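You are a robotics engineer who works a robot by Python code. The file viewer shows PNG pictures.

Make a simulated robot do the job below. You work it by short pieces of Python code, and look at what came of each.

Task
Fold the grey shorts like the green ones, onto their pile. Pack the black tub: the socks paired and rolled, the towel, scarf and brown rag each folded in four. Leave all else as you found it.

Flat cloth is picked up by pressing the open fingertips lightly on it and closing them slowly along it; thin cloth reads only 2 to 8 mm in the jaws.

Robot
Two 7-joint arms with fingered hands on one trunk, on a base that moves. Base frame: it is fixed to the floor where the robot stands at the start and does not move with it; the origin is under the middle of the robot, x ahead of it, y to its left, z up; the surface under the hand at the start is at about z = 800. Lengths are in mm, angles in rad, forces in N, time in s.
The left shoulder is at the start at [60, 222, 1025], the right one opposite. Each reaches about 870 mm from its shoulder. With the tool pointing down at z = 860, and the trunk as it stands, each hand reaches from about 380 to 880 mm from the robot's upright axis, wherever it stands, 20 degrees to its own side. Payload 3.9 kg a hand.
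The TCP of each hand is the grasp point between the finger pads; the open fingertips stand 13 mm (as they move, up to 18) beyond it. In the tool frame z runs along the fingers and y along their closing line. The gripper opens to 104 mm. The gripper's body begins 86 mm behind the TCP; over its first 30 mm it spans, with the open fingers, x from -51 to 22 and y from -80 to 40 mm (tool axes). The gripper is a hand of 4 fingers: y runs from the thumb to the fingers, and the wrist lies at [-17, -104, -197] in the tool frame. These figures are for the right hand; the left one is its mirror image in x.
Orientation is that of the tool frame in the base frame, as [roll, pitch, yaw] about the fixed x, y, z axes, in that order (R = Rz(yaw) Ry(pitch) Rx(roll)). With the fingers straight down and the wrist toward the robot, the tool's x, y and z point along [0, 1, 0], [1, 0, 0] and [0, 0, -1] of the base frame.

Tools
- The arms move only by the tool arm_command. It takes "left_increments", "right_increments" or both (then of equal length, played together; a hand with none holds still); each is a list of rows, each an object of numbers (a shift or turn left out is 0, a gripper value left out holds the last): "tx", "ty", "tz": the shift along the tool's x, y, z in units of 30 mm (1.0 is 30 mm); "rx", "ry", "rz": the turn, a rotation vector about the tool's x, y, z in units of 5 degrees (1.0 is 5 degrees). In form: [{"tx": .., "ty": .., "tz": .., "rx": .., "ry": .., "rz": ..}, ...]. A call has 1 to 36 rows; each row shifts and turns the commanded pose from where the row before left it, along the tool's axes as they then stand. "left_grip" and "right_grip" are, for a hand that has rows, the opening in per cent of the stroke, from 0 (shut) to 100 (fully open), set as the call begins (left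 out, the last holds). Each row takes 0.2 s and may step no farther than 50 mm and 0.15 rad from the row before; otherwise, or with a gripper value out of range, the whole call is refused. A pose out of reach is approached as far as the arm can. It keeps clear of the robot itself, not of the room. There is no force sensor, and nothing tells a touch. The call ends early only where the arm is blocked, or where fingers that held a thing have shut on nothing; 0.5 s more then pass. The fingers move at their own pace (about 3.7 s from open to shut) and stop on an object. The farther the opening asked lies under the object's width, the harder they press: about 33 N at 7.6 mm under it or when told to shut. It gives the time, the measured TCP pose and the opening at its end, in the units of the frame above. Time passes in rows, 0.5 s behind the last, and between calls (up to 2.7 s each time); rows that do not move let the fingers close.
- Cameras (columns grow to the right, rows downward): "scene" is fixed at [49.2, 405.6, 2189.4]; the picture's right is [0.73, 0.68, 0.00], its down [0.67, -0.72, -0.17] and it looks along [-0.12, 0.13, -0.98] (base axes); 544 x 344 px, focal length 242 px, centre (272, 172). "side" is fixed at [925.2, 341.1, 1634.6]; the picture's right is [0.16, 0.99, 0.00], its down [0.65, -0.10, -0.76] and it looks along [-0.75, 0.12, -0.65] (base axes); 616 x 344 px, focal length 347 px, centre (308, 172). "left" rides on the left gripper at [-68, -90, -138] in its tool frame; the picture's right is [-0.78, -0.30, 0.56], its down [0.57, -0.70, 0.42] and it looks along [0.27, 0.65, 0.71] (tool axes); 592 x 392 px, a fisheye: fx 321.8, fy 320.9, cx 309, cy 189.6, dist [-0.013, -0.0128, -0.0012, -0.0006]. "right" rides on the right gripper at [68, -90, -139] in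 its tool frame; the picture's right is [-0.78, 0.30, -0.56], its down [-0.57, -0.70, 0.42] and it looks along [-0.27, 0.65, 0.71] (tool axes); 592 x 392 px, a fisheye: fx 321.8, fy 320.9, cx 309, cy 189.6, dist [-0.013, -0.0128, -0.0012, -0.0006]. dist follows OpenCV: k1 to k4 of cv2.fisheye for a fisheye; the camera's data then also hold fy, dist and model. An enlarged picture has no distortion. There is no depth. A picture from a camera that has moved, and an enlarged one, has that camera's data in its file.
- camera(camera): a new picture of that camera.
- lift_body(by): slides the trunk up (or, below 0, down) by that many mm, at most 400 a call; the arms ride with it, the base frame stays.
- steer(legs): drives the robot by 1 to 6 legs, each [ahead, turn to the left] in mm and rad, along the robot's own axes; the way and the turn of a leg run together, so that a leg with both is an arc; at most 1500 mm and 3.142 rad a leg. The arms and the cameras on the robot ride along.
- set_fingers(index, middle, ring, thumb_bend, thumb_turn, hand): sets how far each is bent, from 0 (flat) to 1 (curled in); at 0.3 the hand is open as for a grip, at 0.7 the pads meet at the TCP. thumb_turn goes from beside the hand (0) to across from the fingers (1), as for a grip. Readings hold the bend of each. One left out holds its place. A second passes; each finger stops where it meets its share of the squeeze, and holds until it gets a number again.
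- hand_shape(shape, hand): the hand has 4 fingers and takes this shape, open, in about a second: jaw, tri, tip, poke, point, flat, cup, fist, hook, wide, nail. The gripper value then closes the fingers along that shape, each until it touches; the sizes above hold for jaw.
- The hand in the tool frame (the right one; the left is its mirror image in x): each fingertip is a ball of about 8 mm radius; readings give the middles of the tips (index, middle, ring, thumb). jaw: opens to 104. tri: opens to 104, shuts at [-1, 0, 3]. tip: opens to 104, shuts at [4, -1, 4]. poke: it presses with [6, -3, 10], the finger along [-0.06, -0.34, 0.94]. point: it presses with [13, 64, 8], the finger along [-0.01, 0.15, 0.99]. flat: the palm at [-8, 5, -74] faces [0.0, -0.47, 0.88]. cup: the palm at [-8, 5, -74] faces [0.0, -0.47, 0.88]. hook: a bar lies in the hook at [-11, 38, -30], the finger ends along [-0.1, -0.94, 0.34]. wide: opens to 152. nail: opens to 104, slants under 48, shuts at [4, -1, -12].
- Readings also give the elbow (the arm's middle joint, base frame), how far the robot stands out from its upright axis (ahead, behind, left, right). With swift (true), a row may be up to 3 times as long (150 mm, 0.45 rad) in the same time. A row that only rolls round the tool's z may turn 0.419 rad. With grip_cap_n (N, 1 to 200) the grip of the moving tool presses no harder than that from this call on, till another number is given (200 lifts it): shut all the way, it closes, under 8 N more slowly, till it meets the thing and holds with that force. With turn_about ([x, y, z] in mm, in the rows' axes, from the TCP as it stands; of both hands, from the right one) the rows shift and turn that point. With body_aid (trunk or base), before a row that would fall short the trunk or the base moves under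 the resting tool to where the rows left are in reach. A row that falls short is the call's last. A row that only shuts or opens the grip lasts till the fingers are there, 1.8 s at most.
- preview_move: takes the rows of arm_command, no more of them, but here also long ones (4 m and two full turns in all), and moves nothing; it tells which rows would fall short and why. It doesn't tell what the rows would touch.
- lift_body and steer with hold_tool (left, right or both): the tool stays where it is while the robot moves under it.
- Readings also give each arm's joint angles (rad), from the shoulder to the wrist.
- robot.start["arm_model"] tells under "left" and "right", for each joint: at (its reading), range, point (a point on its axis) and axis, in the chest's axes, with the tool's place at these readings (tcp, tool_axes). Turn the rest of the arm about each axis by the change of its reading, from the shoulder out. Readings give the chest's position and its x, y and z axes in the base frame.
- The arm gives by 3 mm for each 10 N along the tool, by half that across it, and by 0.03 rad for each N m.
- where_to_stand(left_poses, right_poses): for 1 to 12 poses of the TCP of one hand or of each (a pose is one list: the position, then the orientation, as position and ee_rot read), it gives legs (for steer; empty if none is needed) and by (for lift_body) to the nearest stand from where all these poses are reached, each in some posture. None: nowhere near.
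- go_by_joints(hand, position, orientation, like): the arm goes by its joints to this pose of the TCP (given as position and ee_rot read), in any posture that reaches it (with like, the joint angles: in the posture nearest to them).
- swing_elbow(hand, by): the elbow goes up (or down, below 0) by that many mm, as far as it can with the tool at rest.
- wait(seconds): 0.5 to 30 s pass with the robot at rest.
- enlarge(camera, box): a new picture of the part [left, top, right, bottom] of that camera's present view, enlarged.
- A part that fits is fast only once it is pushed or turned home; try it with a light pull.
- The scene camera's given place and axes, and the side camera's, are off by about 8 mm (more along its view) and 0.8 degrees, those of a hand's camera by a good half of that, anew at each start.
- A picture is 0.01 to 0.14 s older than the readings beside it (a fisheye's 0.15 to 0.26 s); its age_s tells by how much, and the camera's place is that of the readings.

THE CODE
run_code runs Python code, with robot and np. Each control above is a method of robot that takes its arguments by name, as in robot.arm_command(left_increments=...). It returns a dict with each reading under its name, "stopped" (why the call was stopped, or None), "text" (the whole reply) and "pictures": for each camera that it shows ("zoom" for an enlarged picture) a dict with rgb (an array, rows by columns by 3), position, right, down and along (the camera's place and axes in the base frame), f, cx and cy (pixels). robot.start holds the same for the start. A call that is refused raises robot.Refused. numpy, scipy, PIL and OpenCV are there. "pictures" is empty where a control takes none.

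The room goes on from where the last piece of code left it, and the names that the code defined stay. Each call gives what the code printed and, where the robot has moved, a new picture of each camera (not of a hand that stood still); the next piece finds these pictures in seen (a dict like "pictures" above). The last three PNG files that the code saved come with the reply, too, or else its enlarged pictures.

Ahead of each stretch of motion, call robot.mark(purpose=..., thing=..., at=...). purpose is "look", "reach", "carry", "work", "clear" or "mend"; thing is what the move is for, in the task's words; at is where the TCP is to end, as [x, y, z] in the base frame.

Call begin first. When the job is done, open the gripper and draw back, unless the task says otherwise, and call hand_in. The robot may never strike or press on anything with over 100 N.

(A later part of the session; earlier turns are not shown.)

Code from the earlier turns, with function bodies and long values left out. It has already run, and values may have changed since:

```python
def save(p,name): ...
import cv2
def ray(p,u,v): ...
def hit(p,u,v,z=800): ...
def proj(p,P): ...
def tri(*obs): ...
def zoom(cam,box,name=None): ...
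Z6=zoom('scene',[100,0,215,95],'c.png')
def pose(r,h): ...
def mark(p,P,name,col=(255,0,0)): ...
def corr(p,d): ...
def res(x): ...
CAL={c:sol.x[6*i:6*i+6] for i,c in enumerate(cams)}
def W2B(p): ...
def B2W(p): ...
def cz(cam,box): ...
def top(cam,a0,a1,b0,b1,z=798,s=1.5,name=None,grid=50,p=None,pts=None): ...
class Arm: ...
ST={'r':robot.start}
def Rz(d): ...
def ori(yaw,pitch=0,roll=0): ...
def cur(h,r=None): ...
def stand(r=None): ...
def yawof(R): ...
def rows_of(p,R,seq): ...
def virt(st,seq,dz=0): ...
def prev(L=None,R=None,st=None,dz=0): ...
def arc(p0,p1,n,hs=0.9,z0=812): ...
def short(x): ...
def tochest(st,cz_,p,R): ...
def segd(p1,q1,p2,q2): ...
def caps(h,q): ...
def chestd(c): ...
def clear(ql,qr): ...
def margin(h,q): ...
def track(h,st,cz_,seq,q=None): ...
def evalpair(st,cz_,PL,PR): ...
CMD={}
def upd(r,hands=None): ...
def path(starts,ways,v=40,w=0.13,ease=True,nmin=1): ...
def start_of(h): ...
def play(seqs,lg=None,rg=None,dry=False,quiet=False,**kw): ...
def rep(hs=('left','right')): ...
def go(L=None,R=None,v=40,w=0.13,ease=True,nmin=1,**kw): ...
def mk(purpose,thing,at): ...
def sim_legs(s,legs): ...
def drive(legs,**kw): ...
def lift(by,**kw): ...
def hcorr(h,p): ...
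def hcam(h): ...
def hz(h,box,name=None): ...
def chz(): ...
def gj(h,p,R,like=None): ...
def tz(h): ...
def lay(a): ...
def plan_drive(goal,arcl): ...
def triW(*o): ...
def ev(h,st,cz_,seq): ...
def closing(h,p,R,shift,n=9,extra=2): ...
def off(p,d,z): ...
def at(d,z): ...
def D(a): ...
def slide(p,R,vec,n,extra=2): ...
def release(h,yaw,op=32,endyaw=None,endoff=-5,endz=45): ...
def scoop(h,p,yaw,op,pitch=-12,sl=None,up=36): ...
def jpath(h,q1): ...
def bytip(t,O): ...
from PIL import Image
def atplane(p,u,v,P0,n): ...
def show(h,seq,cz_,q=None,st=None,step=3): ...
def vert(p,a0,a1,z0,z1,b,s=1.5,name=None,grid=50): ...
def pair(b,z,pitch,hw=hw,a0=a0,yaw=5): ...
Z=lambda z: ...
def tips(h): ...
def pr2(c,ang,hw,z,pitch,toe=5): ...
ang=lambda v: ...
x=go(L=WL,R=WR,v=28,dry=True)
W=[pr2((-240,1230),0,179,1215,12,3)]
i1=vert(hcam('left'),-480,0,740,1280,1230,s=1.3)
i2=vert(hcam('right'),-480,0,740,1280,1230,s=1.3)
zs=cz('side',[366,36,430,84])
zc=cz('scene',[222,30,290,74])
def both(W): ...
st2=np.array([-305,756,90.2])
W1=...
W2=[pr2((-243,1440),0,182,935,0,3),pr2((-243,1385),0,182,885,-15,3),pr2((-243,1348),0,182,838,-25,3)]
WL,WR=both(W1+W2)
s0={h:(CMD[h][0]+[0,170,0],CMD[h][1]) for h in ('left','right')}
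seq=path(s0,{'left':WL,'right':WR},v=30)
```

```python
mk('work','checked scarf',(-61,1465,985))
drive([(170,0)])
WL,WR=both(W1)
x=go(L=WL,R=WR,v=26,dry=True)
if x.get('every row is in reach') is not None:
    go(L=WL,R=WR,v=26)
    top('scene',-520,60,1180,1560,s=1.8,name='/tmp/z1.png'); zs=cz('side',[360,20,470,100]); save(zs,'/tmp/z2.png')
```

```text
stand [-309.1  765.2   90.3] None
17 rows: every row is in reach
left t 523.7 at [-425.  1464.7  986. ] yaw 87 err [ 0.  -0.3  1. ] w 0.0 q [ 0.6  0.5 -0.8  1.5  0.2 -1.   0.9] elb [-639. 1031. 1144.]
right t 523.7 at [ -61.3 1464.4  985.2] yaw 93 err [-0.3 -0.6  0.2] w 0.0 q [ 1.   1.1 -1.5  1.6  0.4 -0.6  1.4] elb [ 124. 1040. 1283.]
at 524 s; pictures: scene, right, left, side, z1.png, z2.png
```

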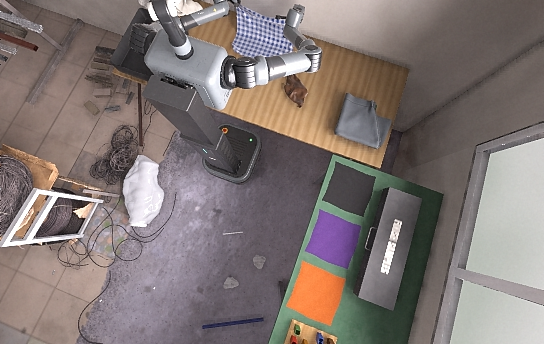

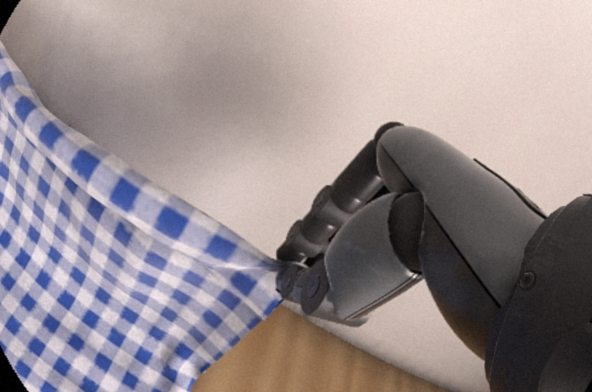

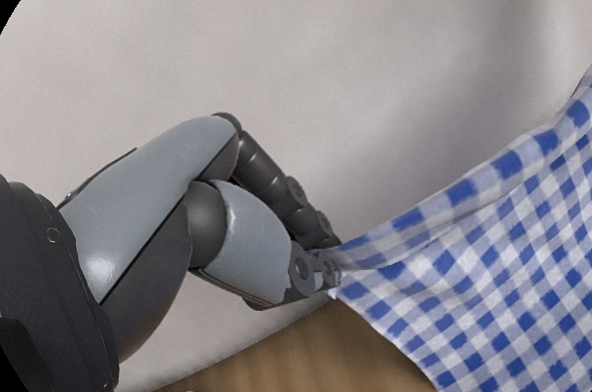

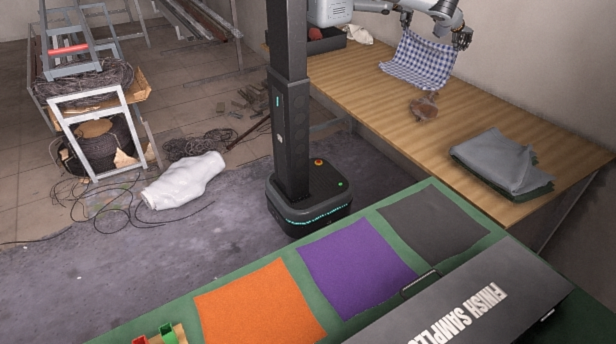

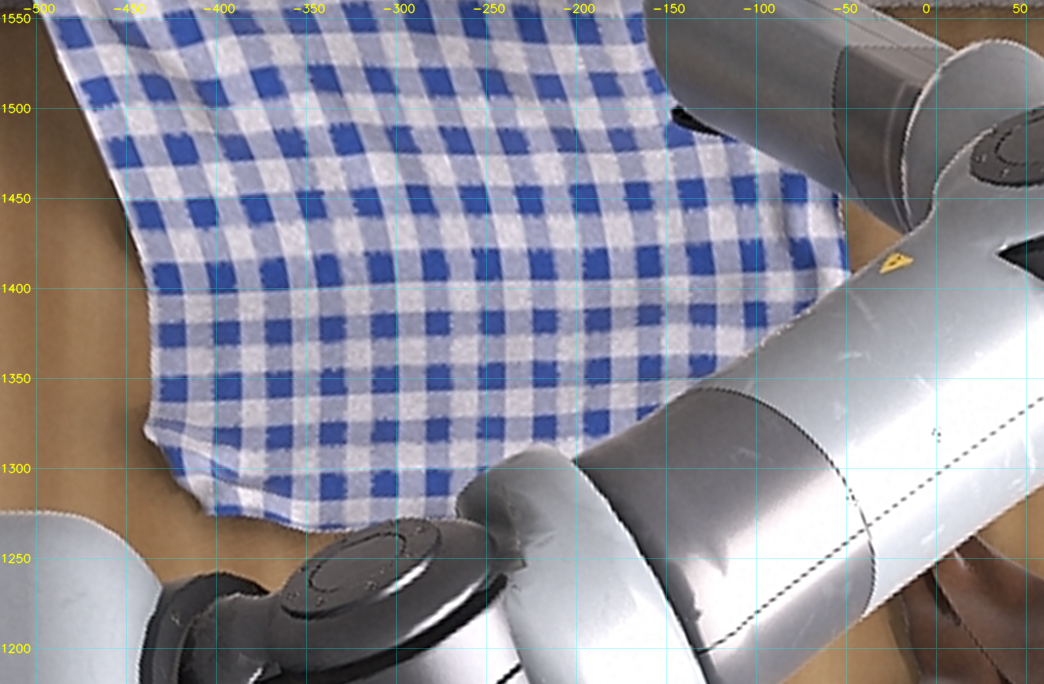

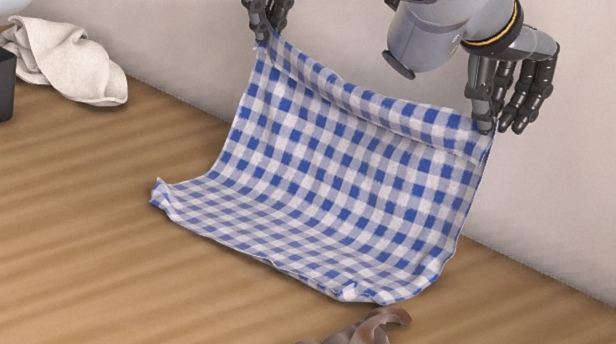

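```python
top('side',-520,40,1200,1520,z=799,s=1.9,name='/tmp/z1.png'); zs=cz('side',[380,52,410,78]); save(zs,'/tmp/z2.png'); zs2=cz('side',[405,70,445,96]); save(zs2,'/tmp/z3.png')
```

```text
at 524 s; pictures: z1.png, z2.png, z3.png
```

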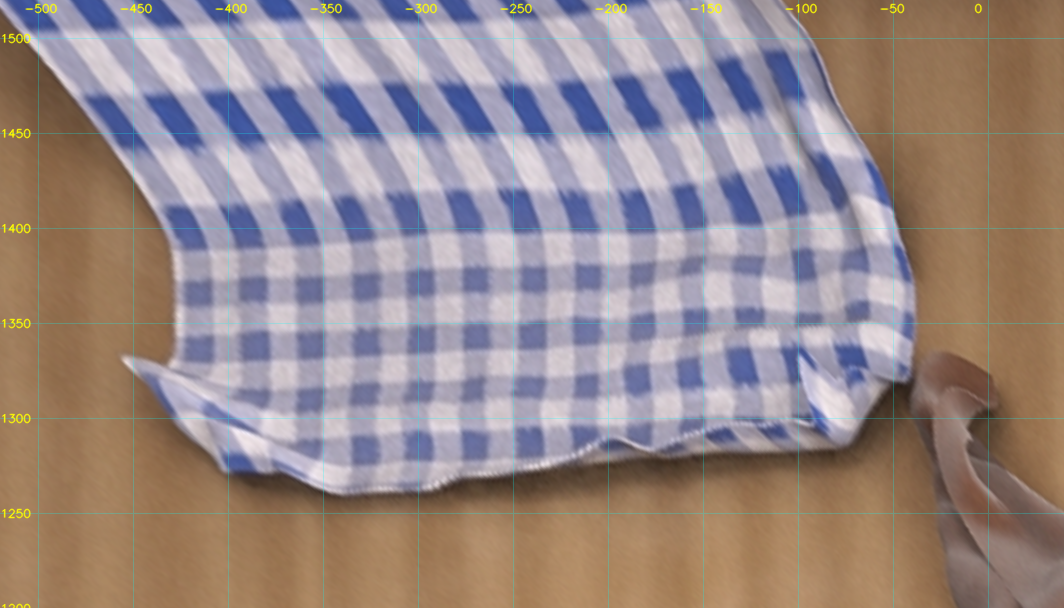

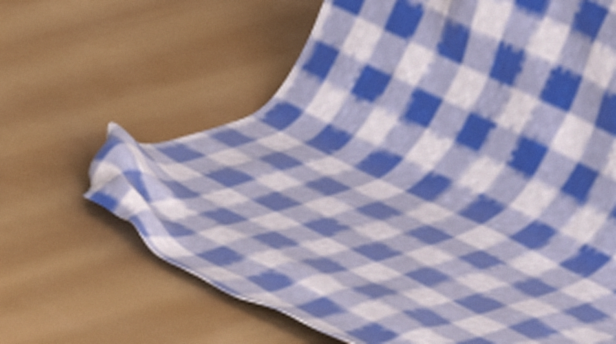

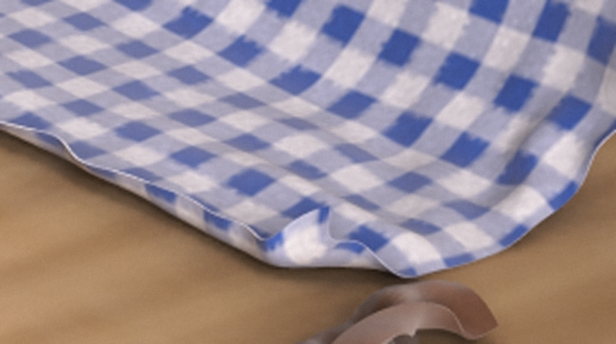

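```python
WL=[((-423,1478,945),ori(87,10)),((-422,1448,935),ori(87,0)),((-421,1385,905),ori(88,-14)),((-421,1312,866),ori(89,-26))]
WR=[((-59,1481,930),ori(93,10)),((-58,1455,925),ori(93,0)),((-57,1400,900),ori(93,-14)),((-57,1335,868),ori(94,-26))]
x=go(L=WL,R=WR,v=20,w=0.1,dry=True)
if x.get('every row is in reach') is not None:
    mk('work','checked scarf',(-57,1335,868))
    go(L=WL,R=WR,v=20,w=0.1)
    top('scene',-520,60,1180,1560,s=1.8,name='/tmp/z1.png'); zs=cz('side',[370,40,460,100]); save(zs,'/tmp/z2.png')
```

```text
14 rows: every row is in reach
left t 527.4 at [-420.9 1311.4  867. ] yaw 89 err [ 0.1 -0.6  1. ] w 0.0 q [ 0.6  0.5 -0.8  1.5  0.6 -1.4  0.8] elb [-630. 1012. 1124.]
right t 527.4 at [ -56.4 1335.1  868.4] yaw 94 err [0.6 0.1 0.4] w 0.0 q [ 1.2  1.  -1.7  1.5  1.3 -0.8  0.8] elb [  93. 1072. 1294.]
at 528 s; pictures: scene, right, left, side, z1.png, z2.png
```

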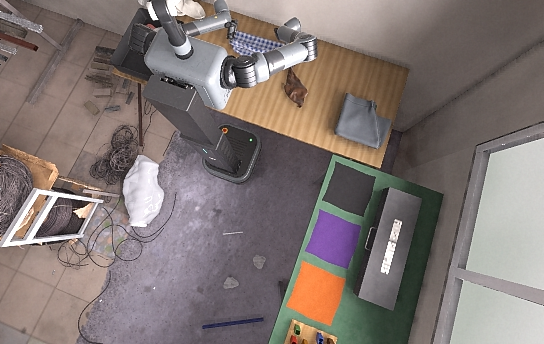

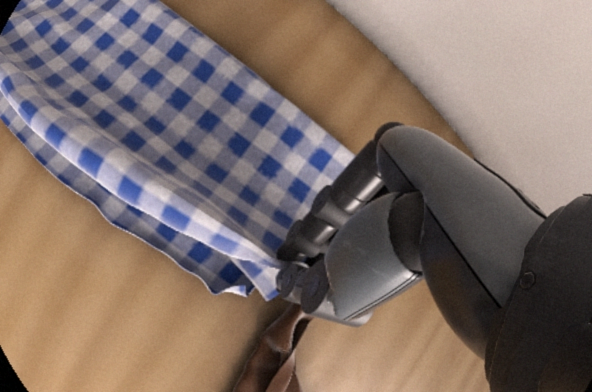

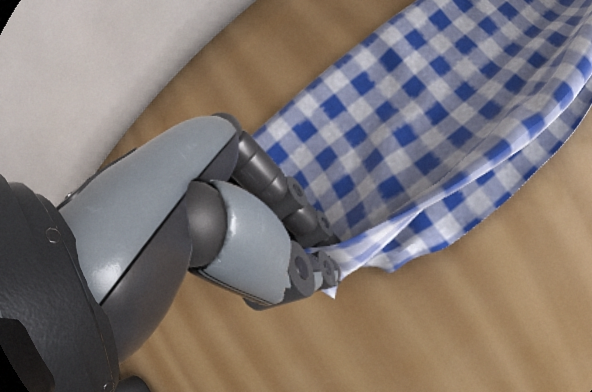

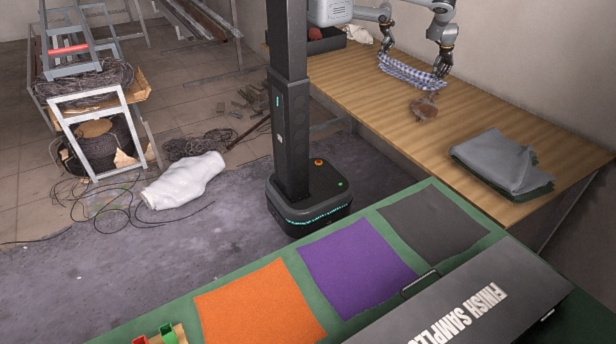

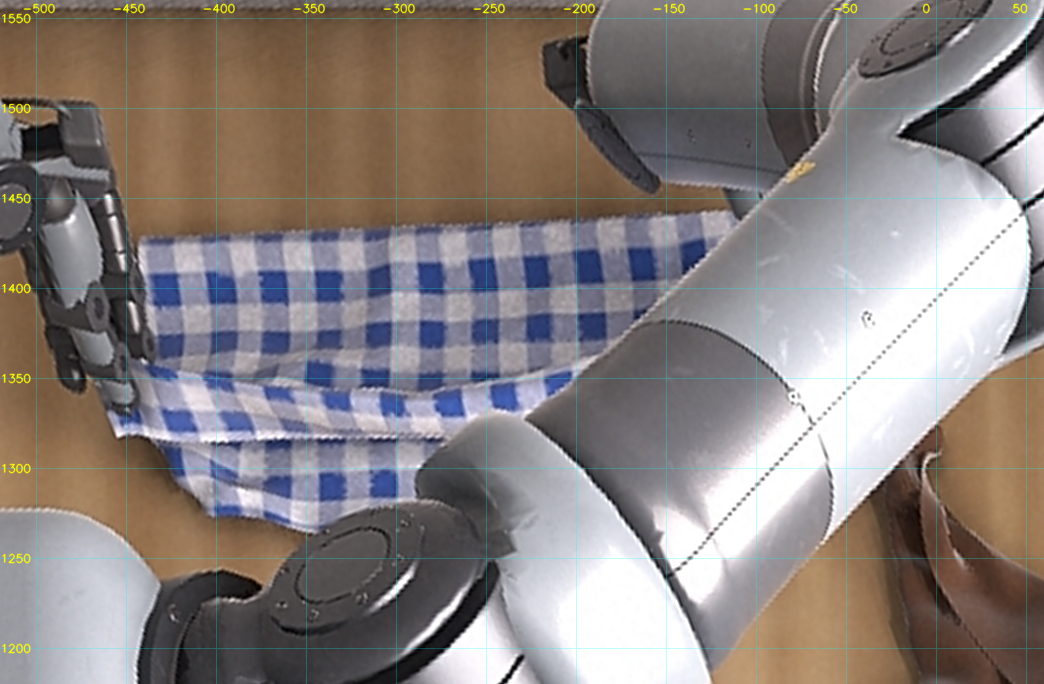

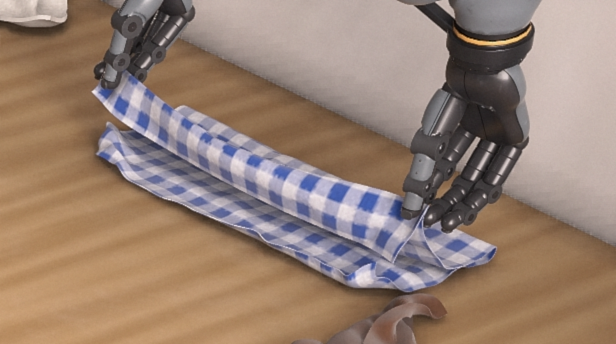

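```python
zs=cz('side',[410,60,450,92]); save(zs,'/tmp/z1.png')
zl0=hz('left',[240,60,480,300],'/tmp/z2.png'); zr0=hz('right',[140,90,370,320],'/tmp/z3.png')
```

```text
at 528 s; pictures: z1.png, z2.png, z3.png
```

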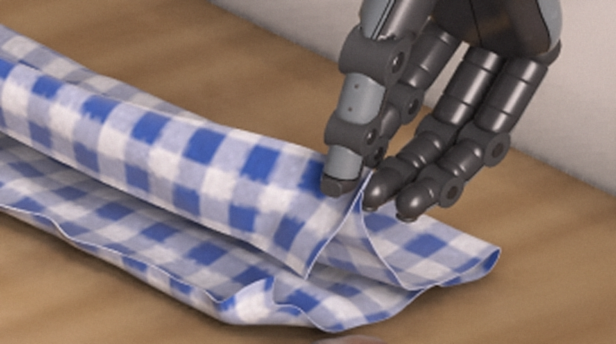

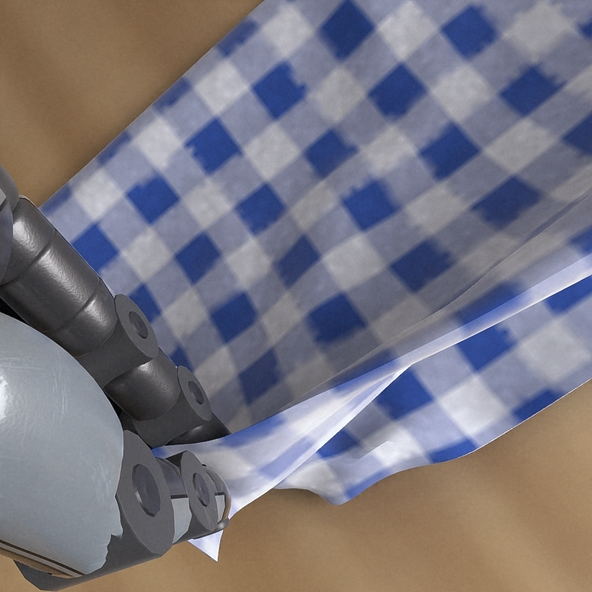

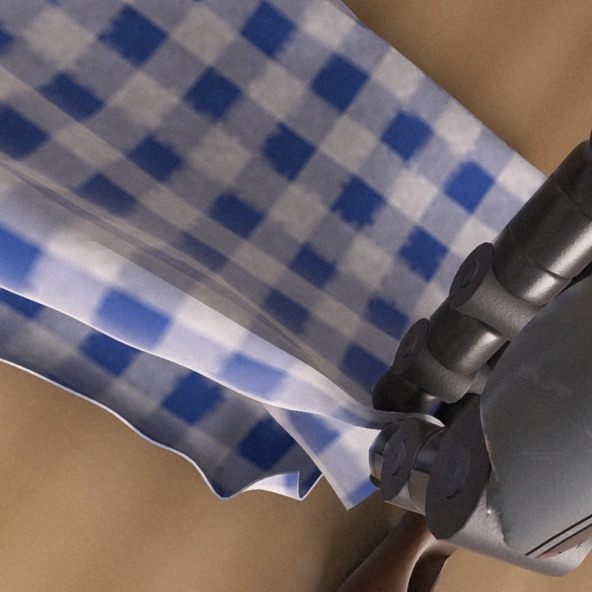

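```python
mk('work','checked scarf',(-57,1335,836))
go(L=[((-421,1308,834),ori(89,-32))],R=[((-57,1334,836),ori(94,-34))],v=8,w=0.05)
zs=cz('side',[370,45,460,100]); save(zs,'/tmp/z1.png')
mk('clear','checked scarf',(-57,1335,880))
play({h:[CMD[h]]*5 for h in ('left','right')},lg=30,rg=30)
zs=cz('side',[370,45,460,100]); save(zs,'/tmp/z2.png')
```

```text
left t 529.2 at [-421.2 1307.2  834.4] yaw 89 err [-0.2 -0.8  0.4] w 0.0 q [ 0.6  0.4 -0.9  1.3  0.7 -1.4  0.8] elb [-609. 1023. 1124.]
right t 529.2 at [ -57.2 1334.4  836.1] yaw 94 err [-0.2  0.4  0.1] w 0.0 q [ 1.1  0.8 -1.7  1.2  1.5 -0.9  0.6] elb [  57. 1089. 1264.]
left t 531.3 at [-421.  1307.9  834.5] yaw 89 err [-0.  -0.1  0.5] w 30.8 q [ 0.6  0.4 -0.9  1.3  0.7 -1.4  0.8] elb [-608. 1024. 1124.]
right t 531.3 at [ -57.2 1334.5  836.2] yaw 94 err [-0.2  0.5  0.2] w 31.6 q [ 1.1  0.8 -1.7  1.2  1.5 -0.9  0.6] elb [  57. 1089. 1264.]
at 531 s; pictures: scene, right, left, side, z1.png, z2.png
```

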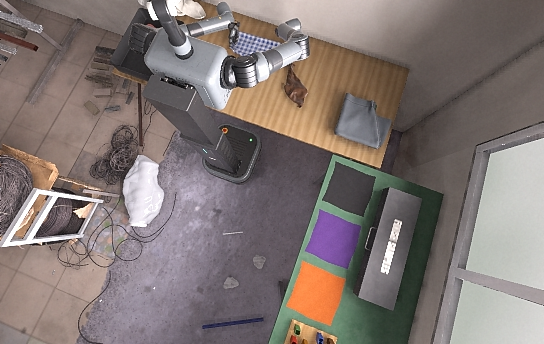

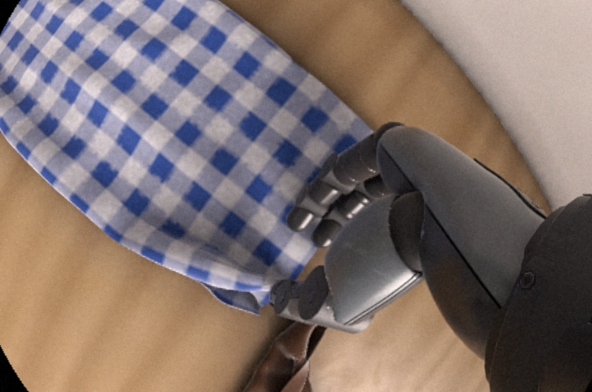

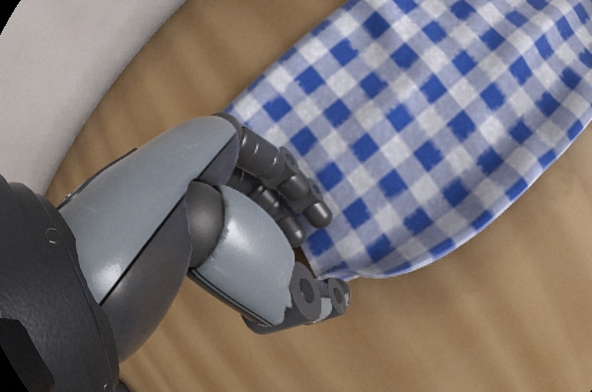

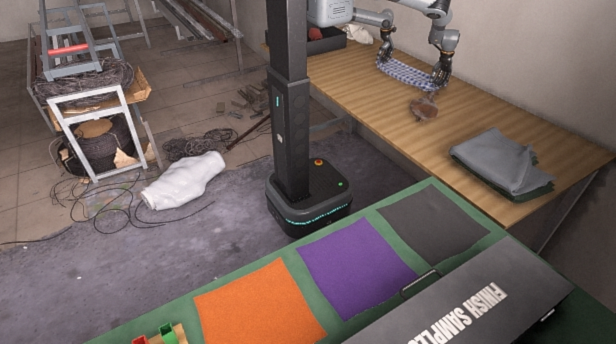

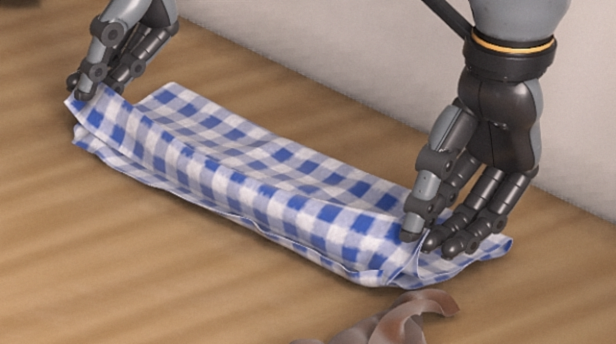

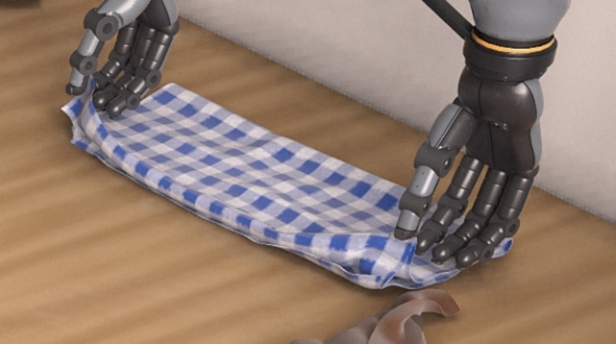

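```python
mk('clear','checked scarf',(-57,1335,915))
go(L=[((-425,1322,870),ori(89,-25)),((-490,1340,925),ori(95,0))],R=[((-55,1348,872),ori(94,-25)),((-30,1345,925),ori(100,0))],v=25)
top('side',-520,40,1200,1520,z=802,s=1.9,name='/tmp/z1.png'); zs=cz('side',[370,45,460,100]); save(zs,'/tmp/z2.png')
top(None,-400,0,1200,1500,z=802,s=2.4,name='/tmp/z3.png',p=hcam('right'));
```

```text
left t 533.2 at [-490.3 1339.3  926.4] yaw 95 err [-0.3 -0.7  1.4] w 30.8 q [ 0.3  0.7 -0.8  1.8  0.2 -1.2  1. ] elb [-699.  948. 1124.]
right t 533.2 at [ -29.8 1344.7  926. ] yaw 100 err [ 0.2 -0.3  1. ] w 31.6 q [ 0.9  1.3 -1.6  1.8  0.4 -0.5  1.3] elb [ 163.  994. 1309.]
at 533 s; pictures: scene, right, left, side, z1.png, z2.png, z3.png
```

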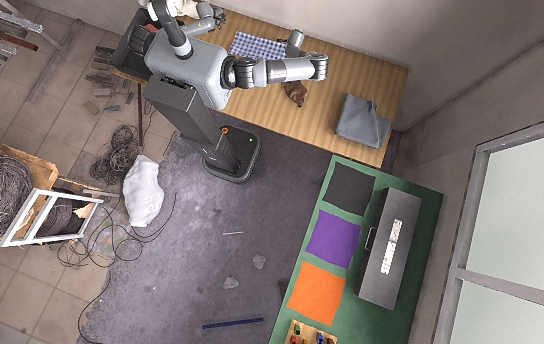

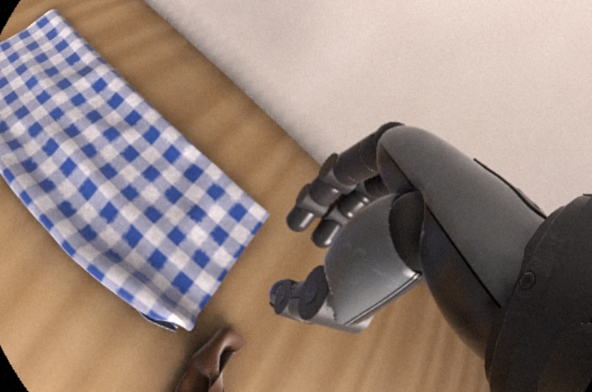

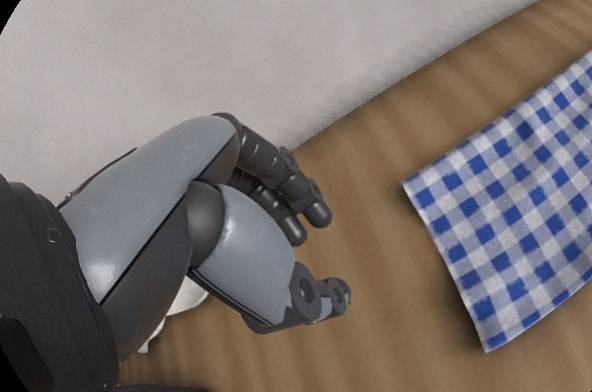

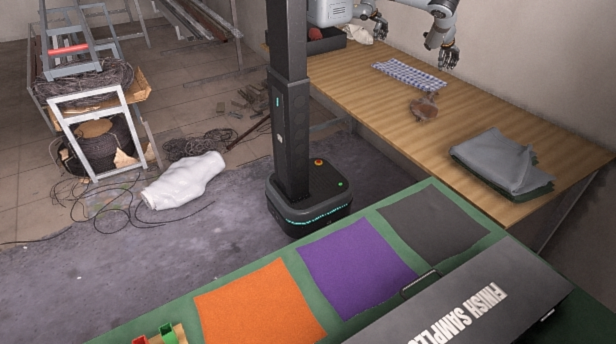

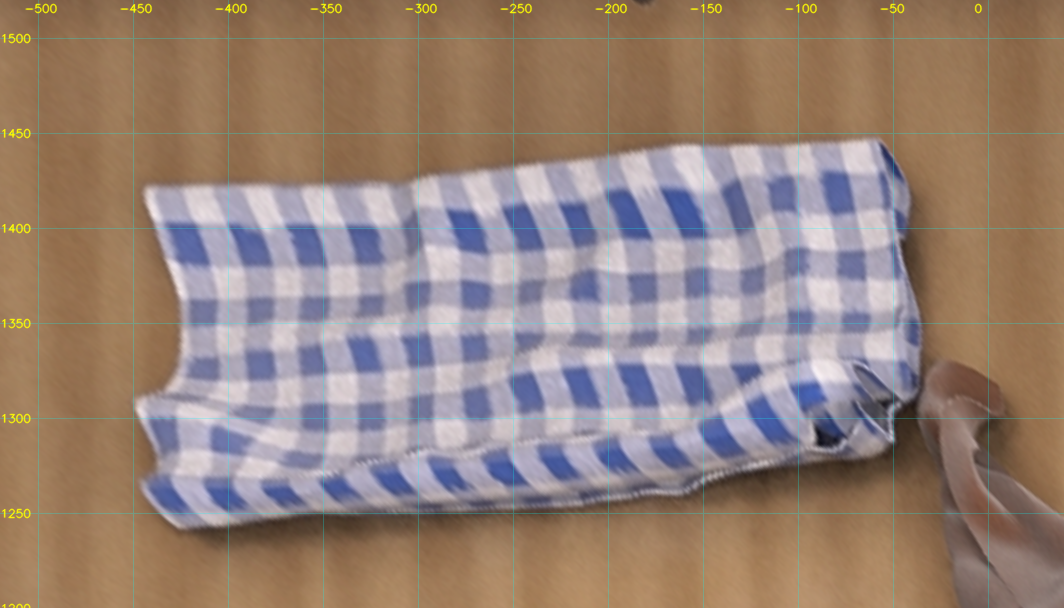

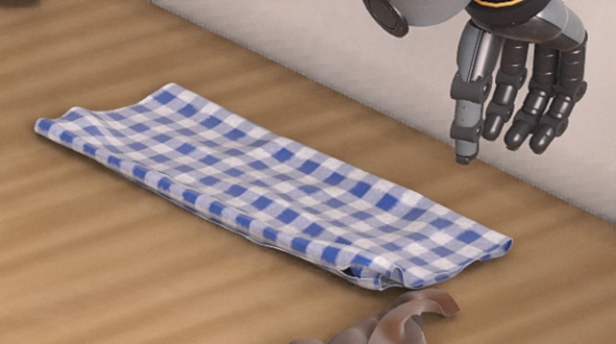

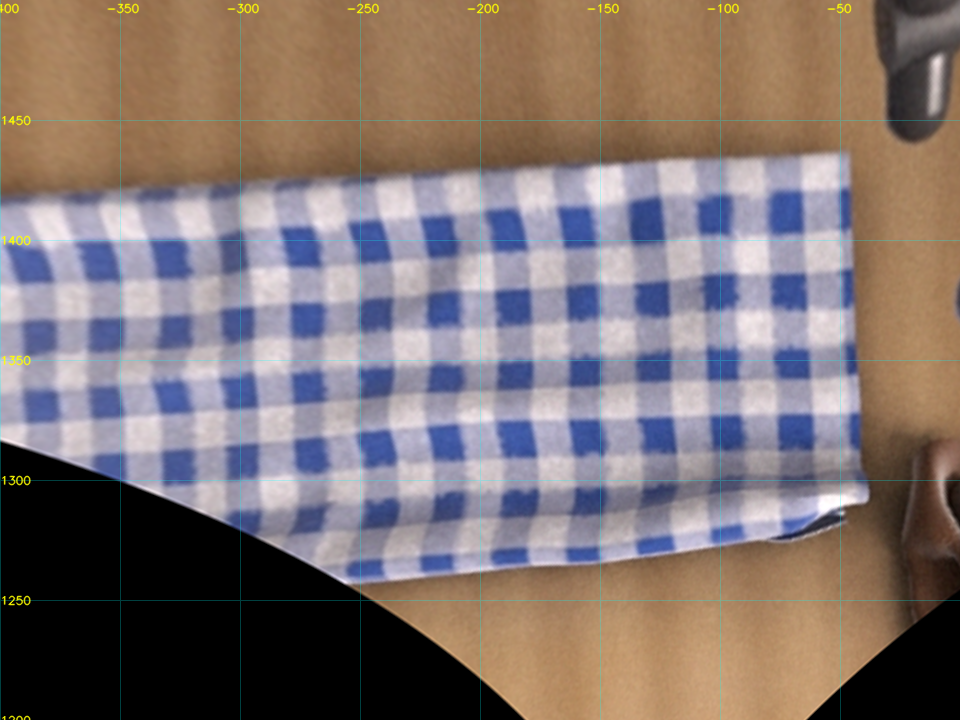

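```python
zs=cz('side',[338,18,382,50]); save(zs,'/tmp/z1.png')
zl0=hz('left',[110,250,250,390],'/tmp/z2.png')
zc=cz('scene',[160,0,215,30]); save(zc,'/tmp/z3.png')
```

```text
at 533 s; pictures: z1.png, z2.png, z3.png
```

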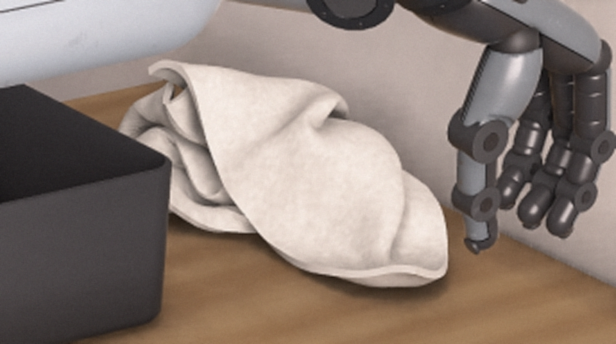

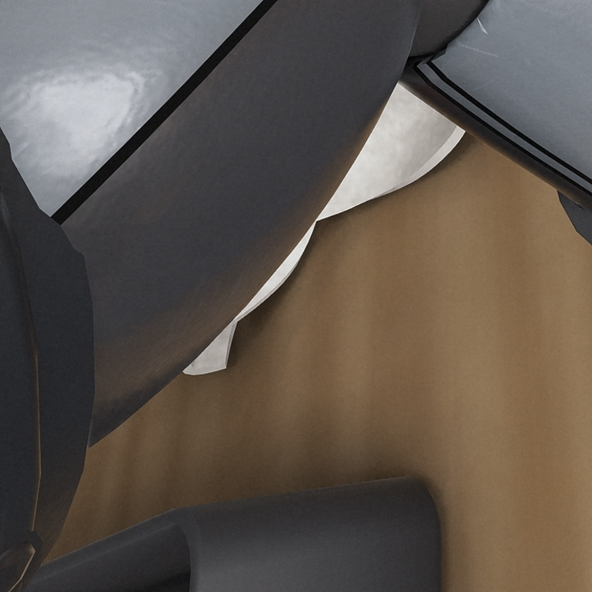

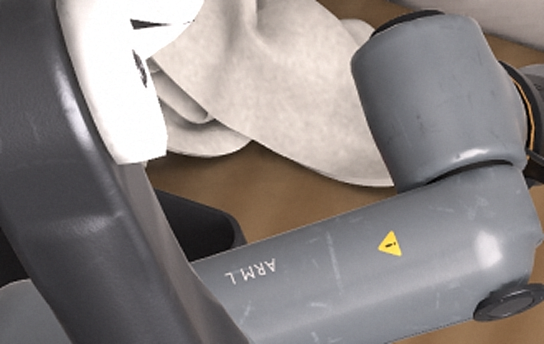

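```python
Z6c=corr(Z6,CAL['scene']); im=Z6['rgb']; print(im.shape)
crop=im[0:110,270:480]; Image.fromarray(cv2.resize(crop,None,fx=4,fy=4,interpolation=cv2.INTER_CUBIC)).save('/tmp/z1.png')
top(None,-950,-620,1280,1560,z=810,s=2.6,name='/tmp/z2.png',p=Z6c,grid=25)
print(B2W(hit(zs,445,268,z=810)).round())
zr0=hz('right',[0,0,60,60],'/tmp/z3.png')
```

```text
(344, 544, 3)
[-675. 1455.  810.]
at 533 s; pictures: z1.png, z2.png, z3.png
```

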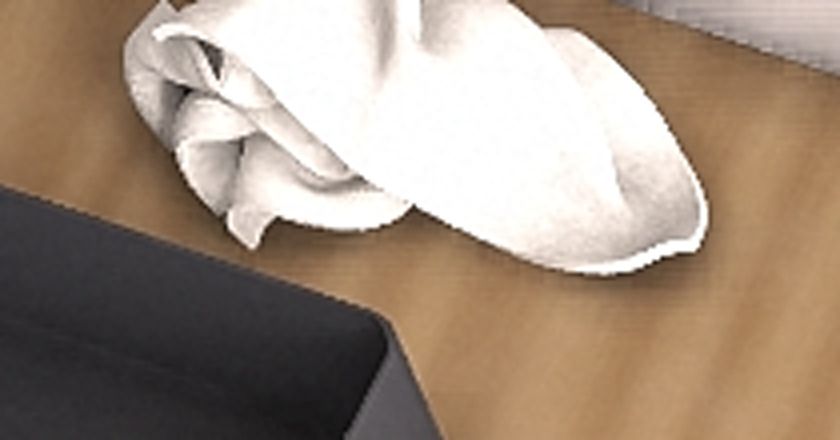

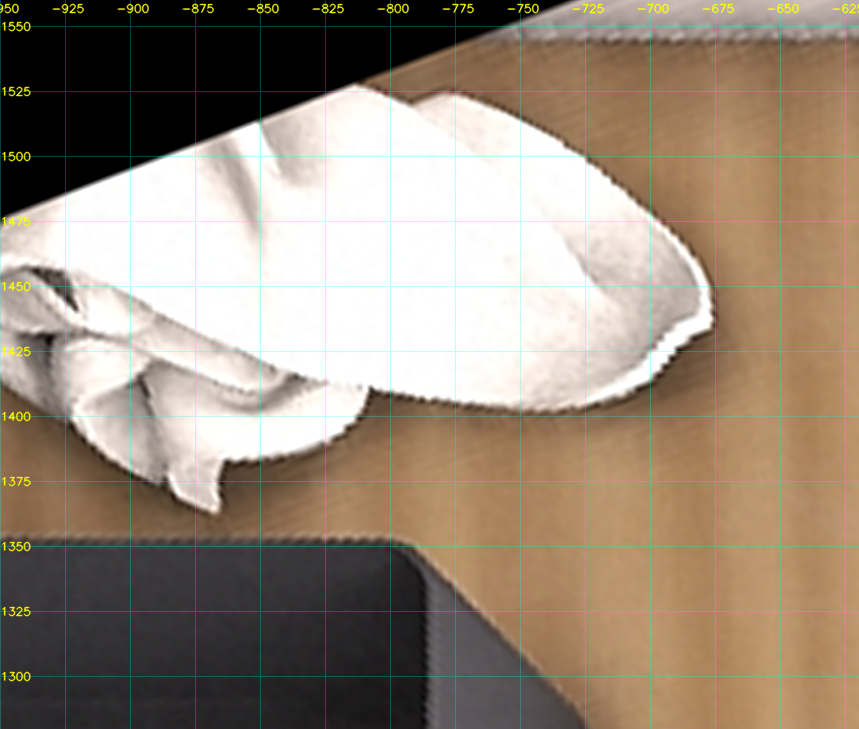

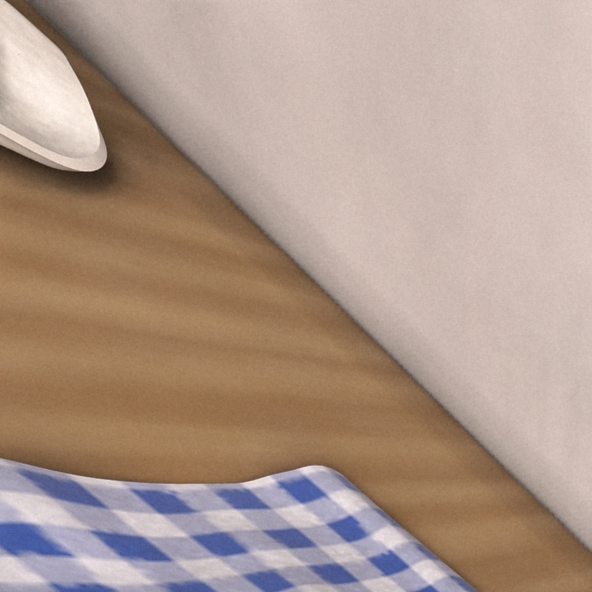

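```python
print(triW((zs,445,268),(Z6c,445,62)),triW((zr0,103,163),(Z6c,445,62)),triW((zs,445,268),(Z6c,445,62),(zr0,103,163)))
qL=np.array(ST['r']['left_joint angles'])
for yaw in (90,100):
  for cz_ in (1333,1280,1250):
    (q,e),=track('left',stand(),cz_,[(np.array([-688,1436,815.]),ori(yaw,2))],q=qL); print(yaw,cz_,q.round(2),round(e,1))
```

```text
(array([-668.8, 1440.2,  813.6]), [7.3, 7.3]) (array([-684. , 1458. ,  800.5]), [11.6, 11.6]) (array([-679.8, 1456.6,  805.2]), [3.8, 13.5, 10.0])
90 1333 [ 0.6  0.7 -0.9  1.   0.7 -0.5  0.5] 0.0
90 1280 [ 0.5  0.8 -0.8  1.2  0.7 -0.6  0.5] 0.0
90 1250 [ 0.5  0.9 -0.7  1.3  0.7 -0.7  0.5] 0.0
100 1333 [ 0.5  0.7 -0.8  1.   0.5 -0.6  0.8] 0.0
100 1280 [ 0.5  0.8 -0.7  1.2  0.5 -0.7  0.8] 0.0
100 1250 [ 0.5  0.8 -0.7  1.3  0.5 -0.8  0.8] 0.0
at 533 s; pictures: none, as the robot has not moved
```

```python
mk('reach','white towel',(-692,1442,880))
go(L=[((-692,1440,882),ori(95,1.5))],v=35,lg=58)
zl0=hz('left',[220,150,440,370],'/tmp/z1.png')
```

```text
left t 535.1 at [-692.  1440.1  882.1] yaw 95 err [0.  0.1 0.1] w 58.1 q [ 0.5  0.8 -0.7  1.2  0.6 -0.7  0.6] elb [-712.  991. 1166.]
at 535 s; pictures: scene, left, side, z1.png
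```

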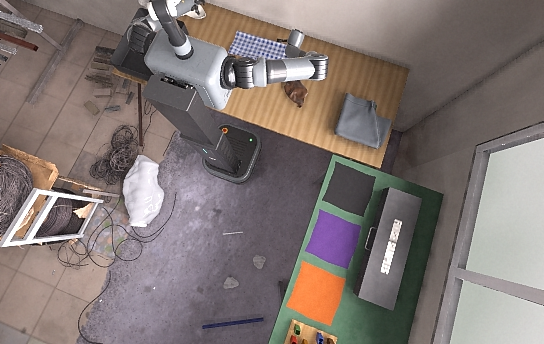

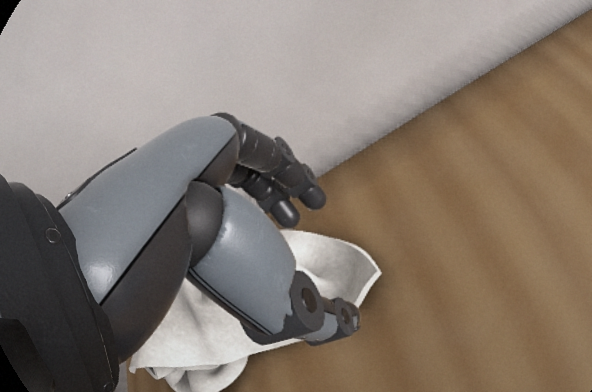

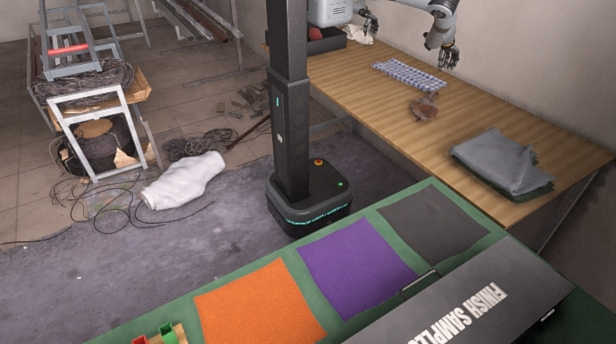

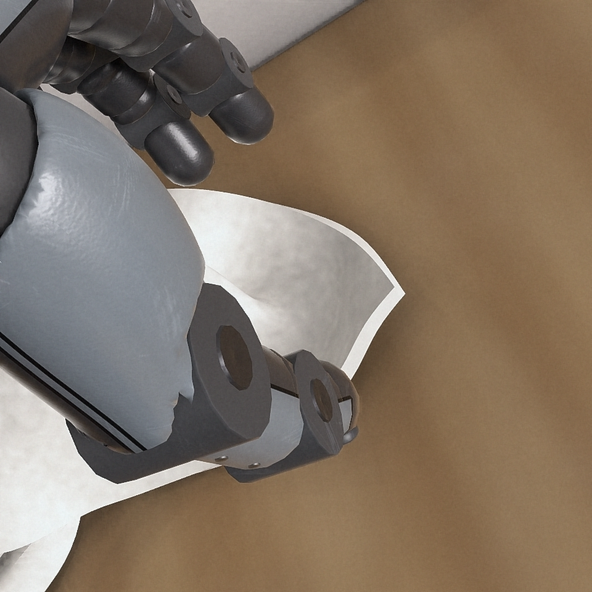

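```python
print(triW((zl0,405,293),(zs,445,268)),triW((zl0,405,293),(zr0,103,163)),triW((zl0,405,293),(Z6c,445,62)))
top(None,-780,-640,1370,1530,z=815,s=4.5,name='/tmp/z1.png',p=zl0,grid=10);
```

```text
(array([-673.9, 1443.4,  812.1]), [8.1, 8.1]) (array([-678.6, 1452.5,  806.7]), [12.9, 12.9]) (array([-681. , 1442.4,  800.5]), [1.3, 1.3])
at 535 s; pictures: z1.png
```

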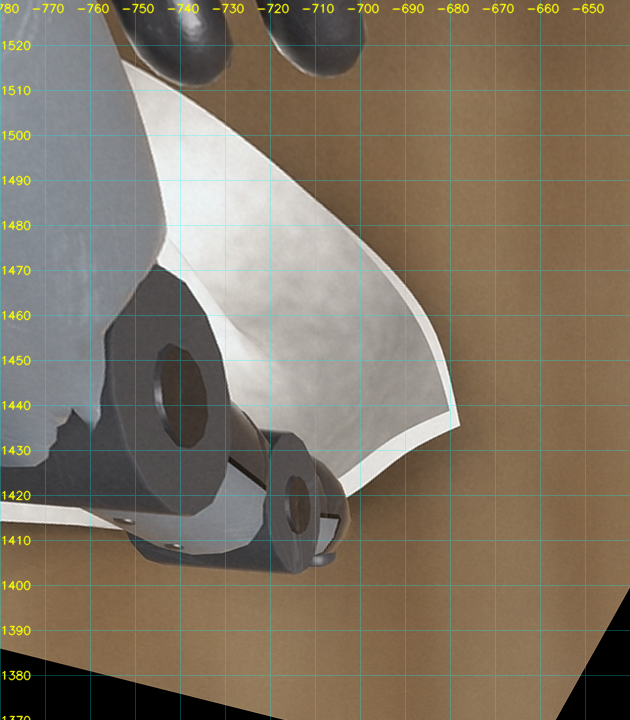

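```python
pW=np.array([-701,1446,0.])
mk('reach','white towel',pW+Z(812))
go(L=[(pW+Z(850),ori(80,1.5)),(pW+Z(812),ori(77,1.5))],v=15,lg=64)
i1=hz('left',[220,150,440,370])['rgb']
play({'left':[CMD['left']]*13},lg=0,grip_cap_n=12)
i2=hz('left',[220,150,440,370])['rgb']; Image.fromarray(np.hstack([i1,i2])).save('/tmp/z1.png')
zs=cz('side',[338,18,382,50]); save(zs,'/tmp/z2.png')
```

```text
left t 537.0 at [-700.2 1446.6  816.2] yaw 77 err [0.8 0.6 4.2] w 67.1 q [ 0.7  0.7 -0.8  0.7  1.3 -0.5 -0.4] elb [-665. 1043. 1174.]
left t 542.8 at [-700.6 1445.7  817.6] yaw 77 err [ 0.4 -0.3  5.6] w 0.0 q [ 0.7  0.7 -0.8  0.7  1.3 -0.5 -0.4] elb [-666. 1042. 1174.]
at 544 s; pictures: scene, left, side, z1.png, z2.png
```

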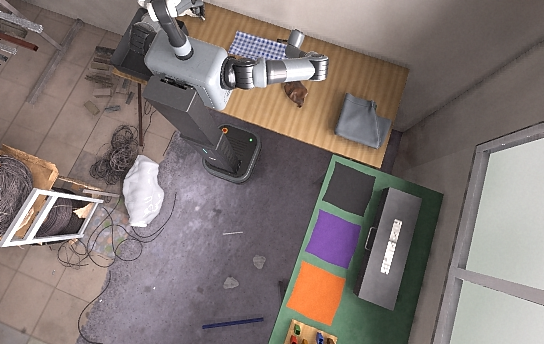

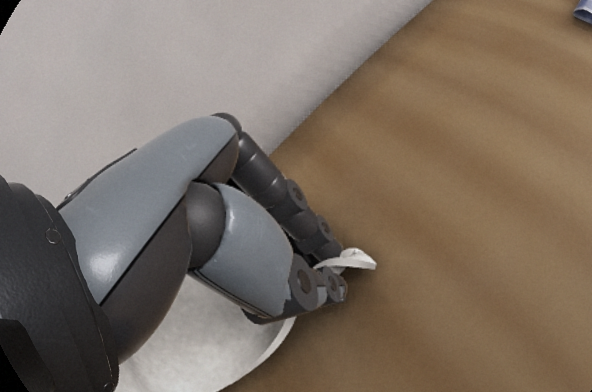

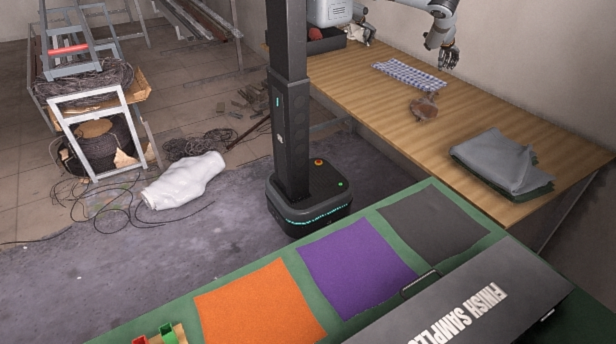

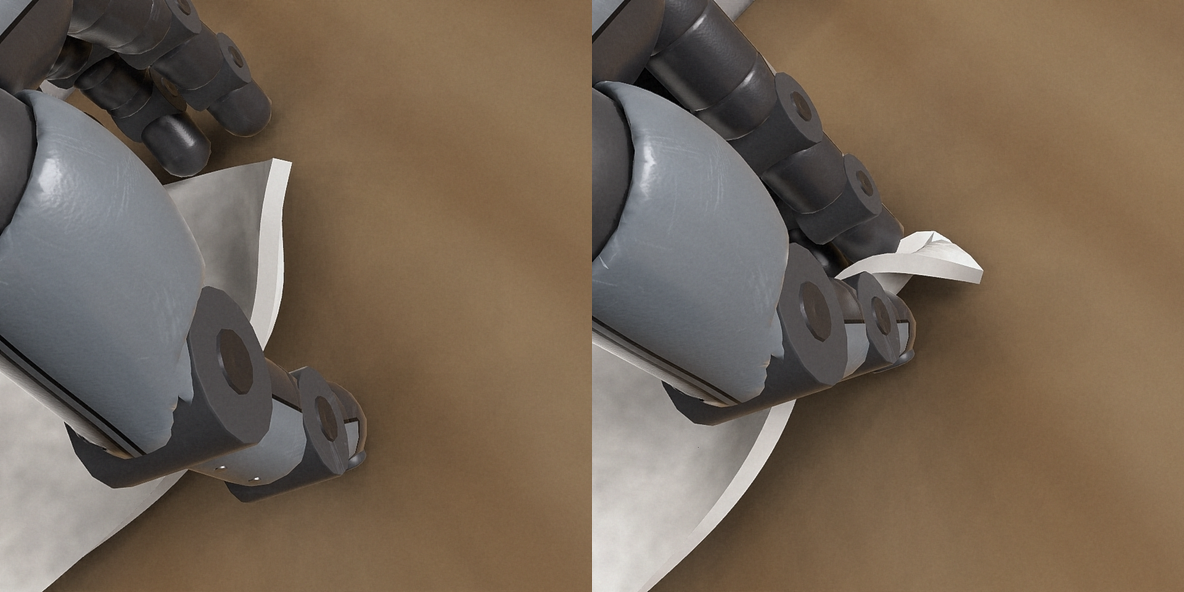

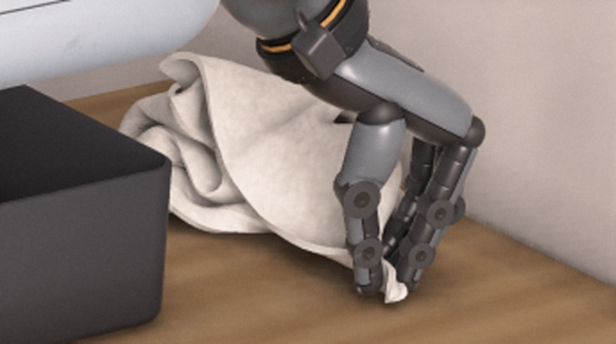

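```python
mk('work','white towel',(-700,1410,1260))
WL=[((-712,1442,880),ori(78,3)),((-740,1425,1080),ori(85,10)),((-715,1410,1270),ori(88,20))]
x=go(L=WL,v=30,dry=True)
if x.get('every row is in reach') is not None:
    go(L=WL,v=30)
    zs=cz('side',[320,0,420,70]); save(zs,'/tmp/z1.png'); hz('right',[0,0,120,120],'/tmp/z2.png'); hz('left',[280,170,500,392],'/tmp/z3.png')
```

```text
17 rows: every row is in reach
left t 548.9 at [-715.3 1410.1 1270.8] yaw 88 err [-0.3  0.1  0.8] w 0.0 q [ 0.5  1.6 -0.4  1.9  1.2 -0.8  0.6] elb [-812.  907. 1352.]
at 550 s; pictures: scene, left, side, z1.png, z2.png, z3.png
```

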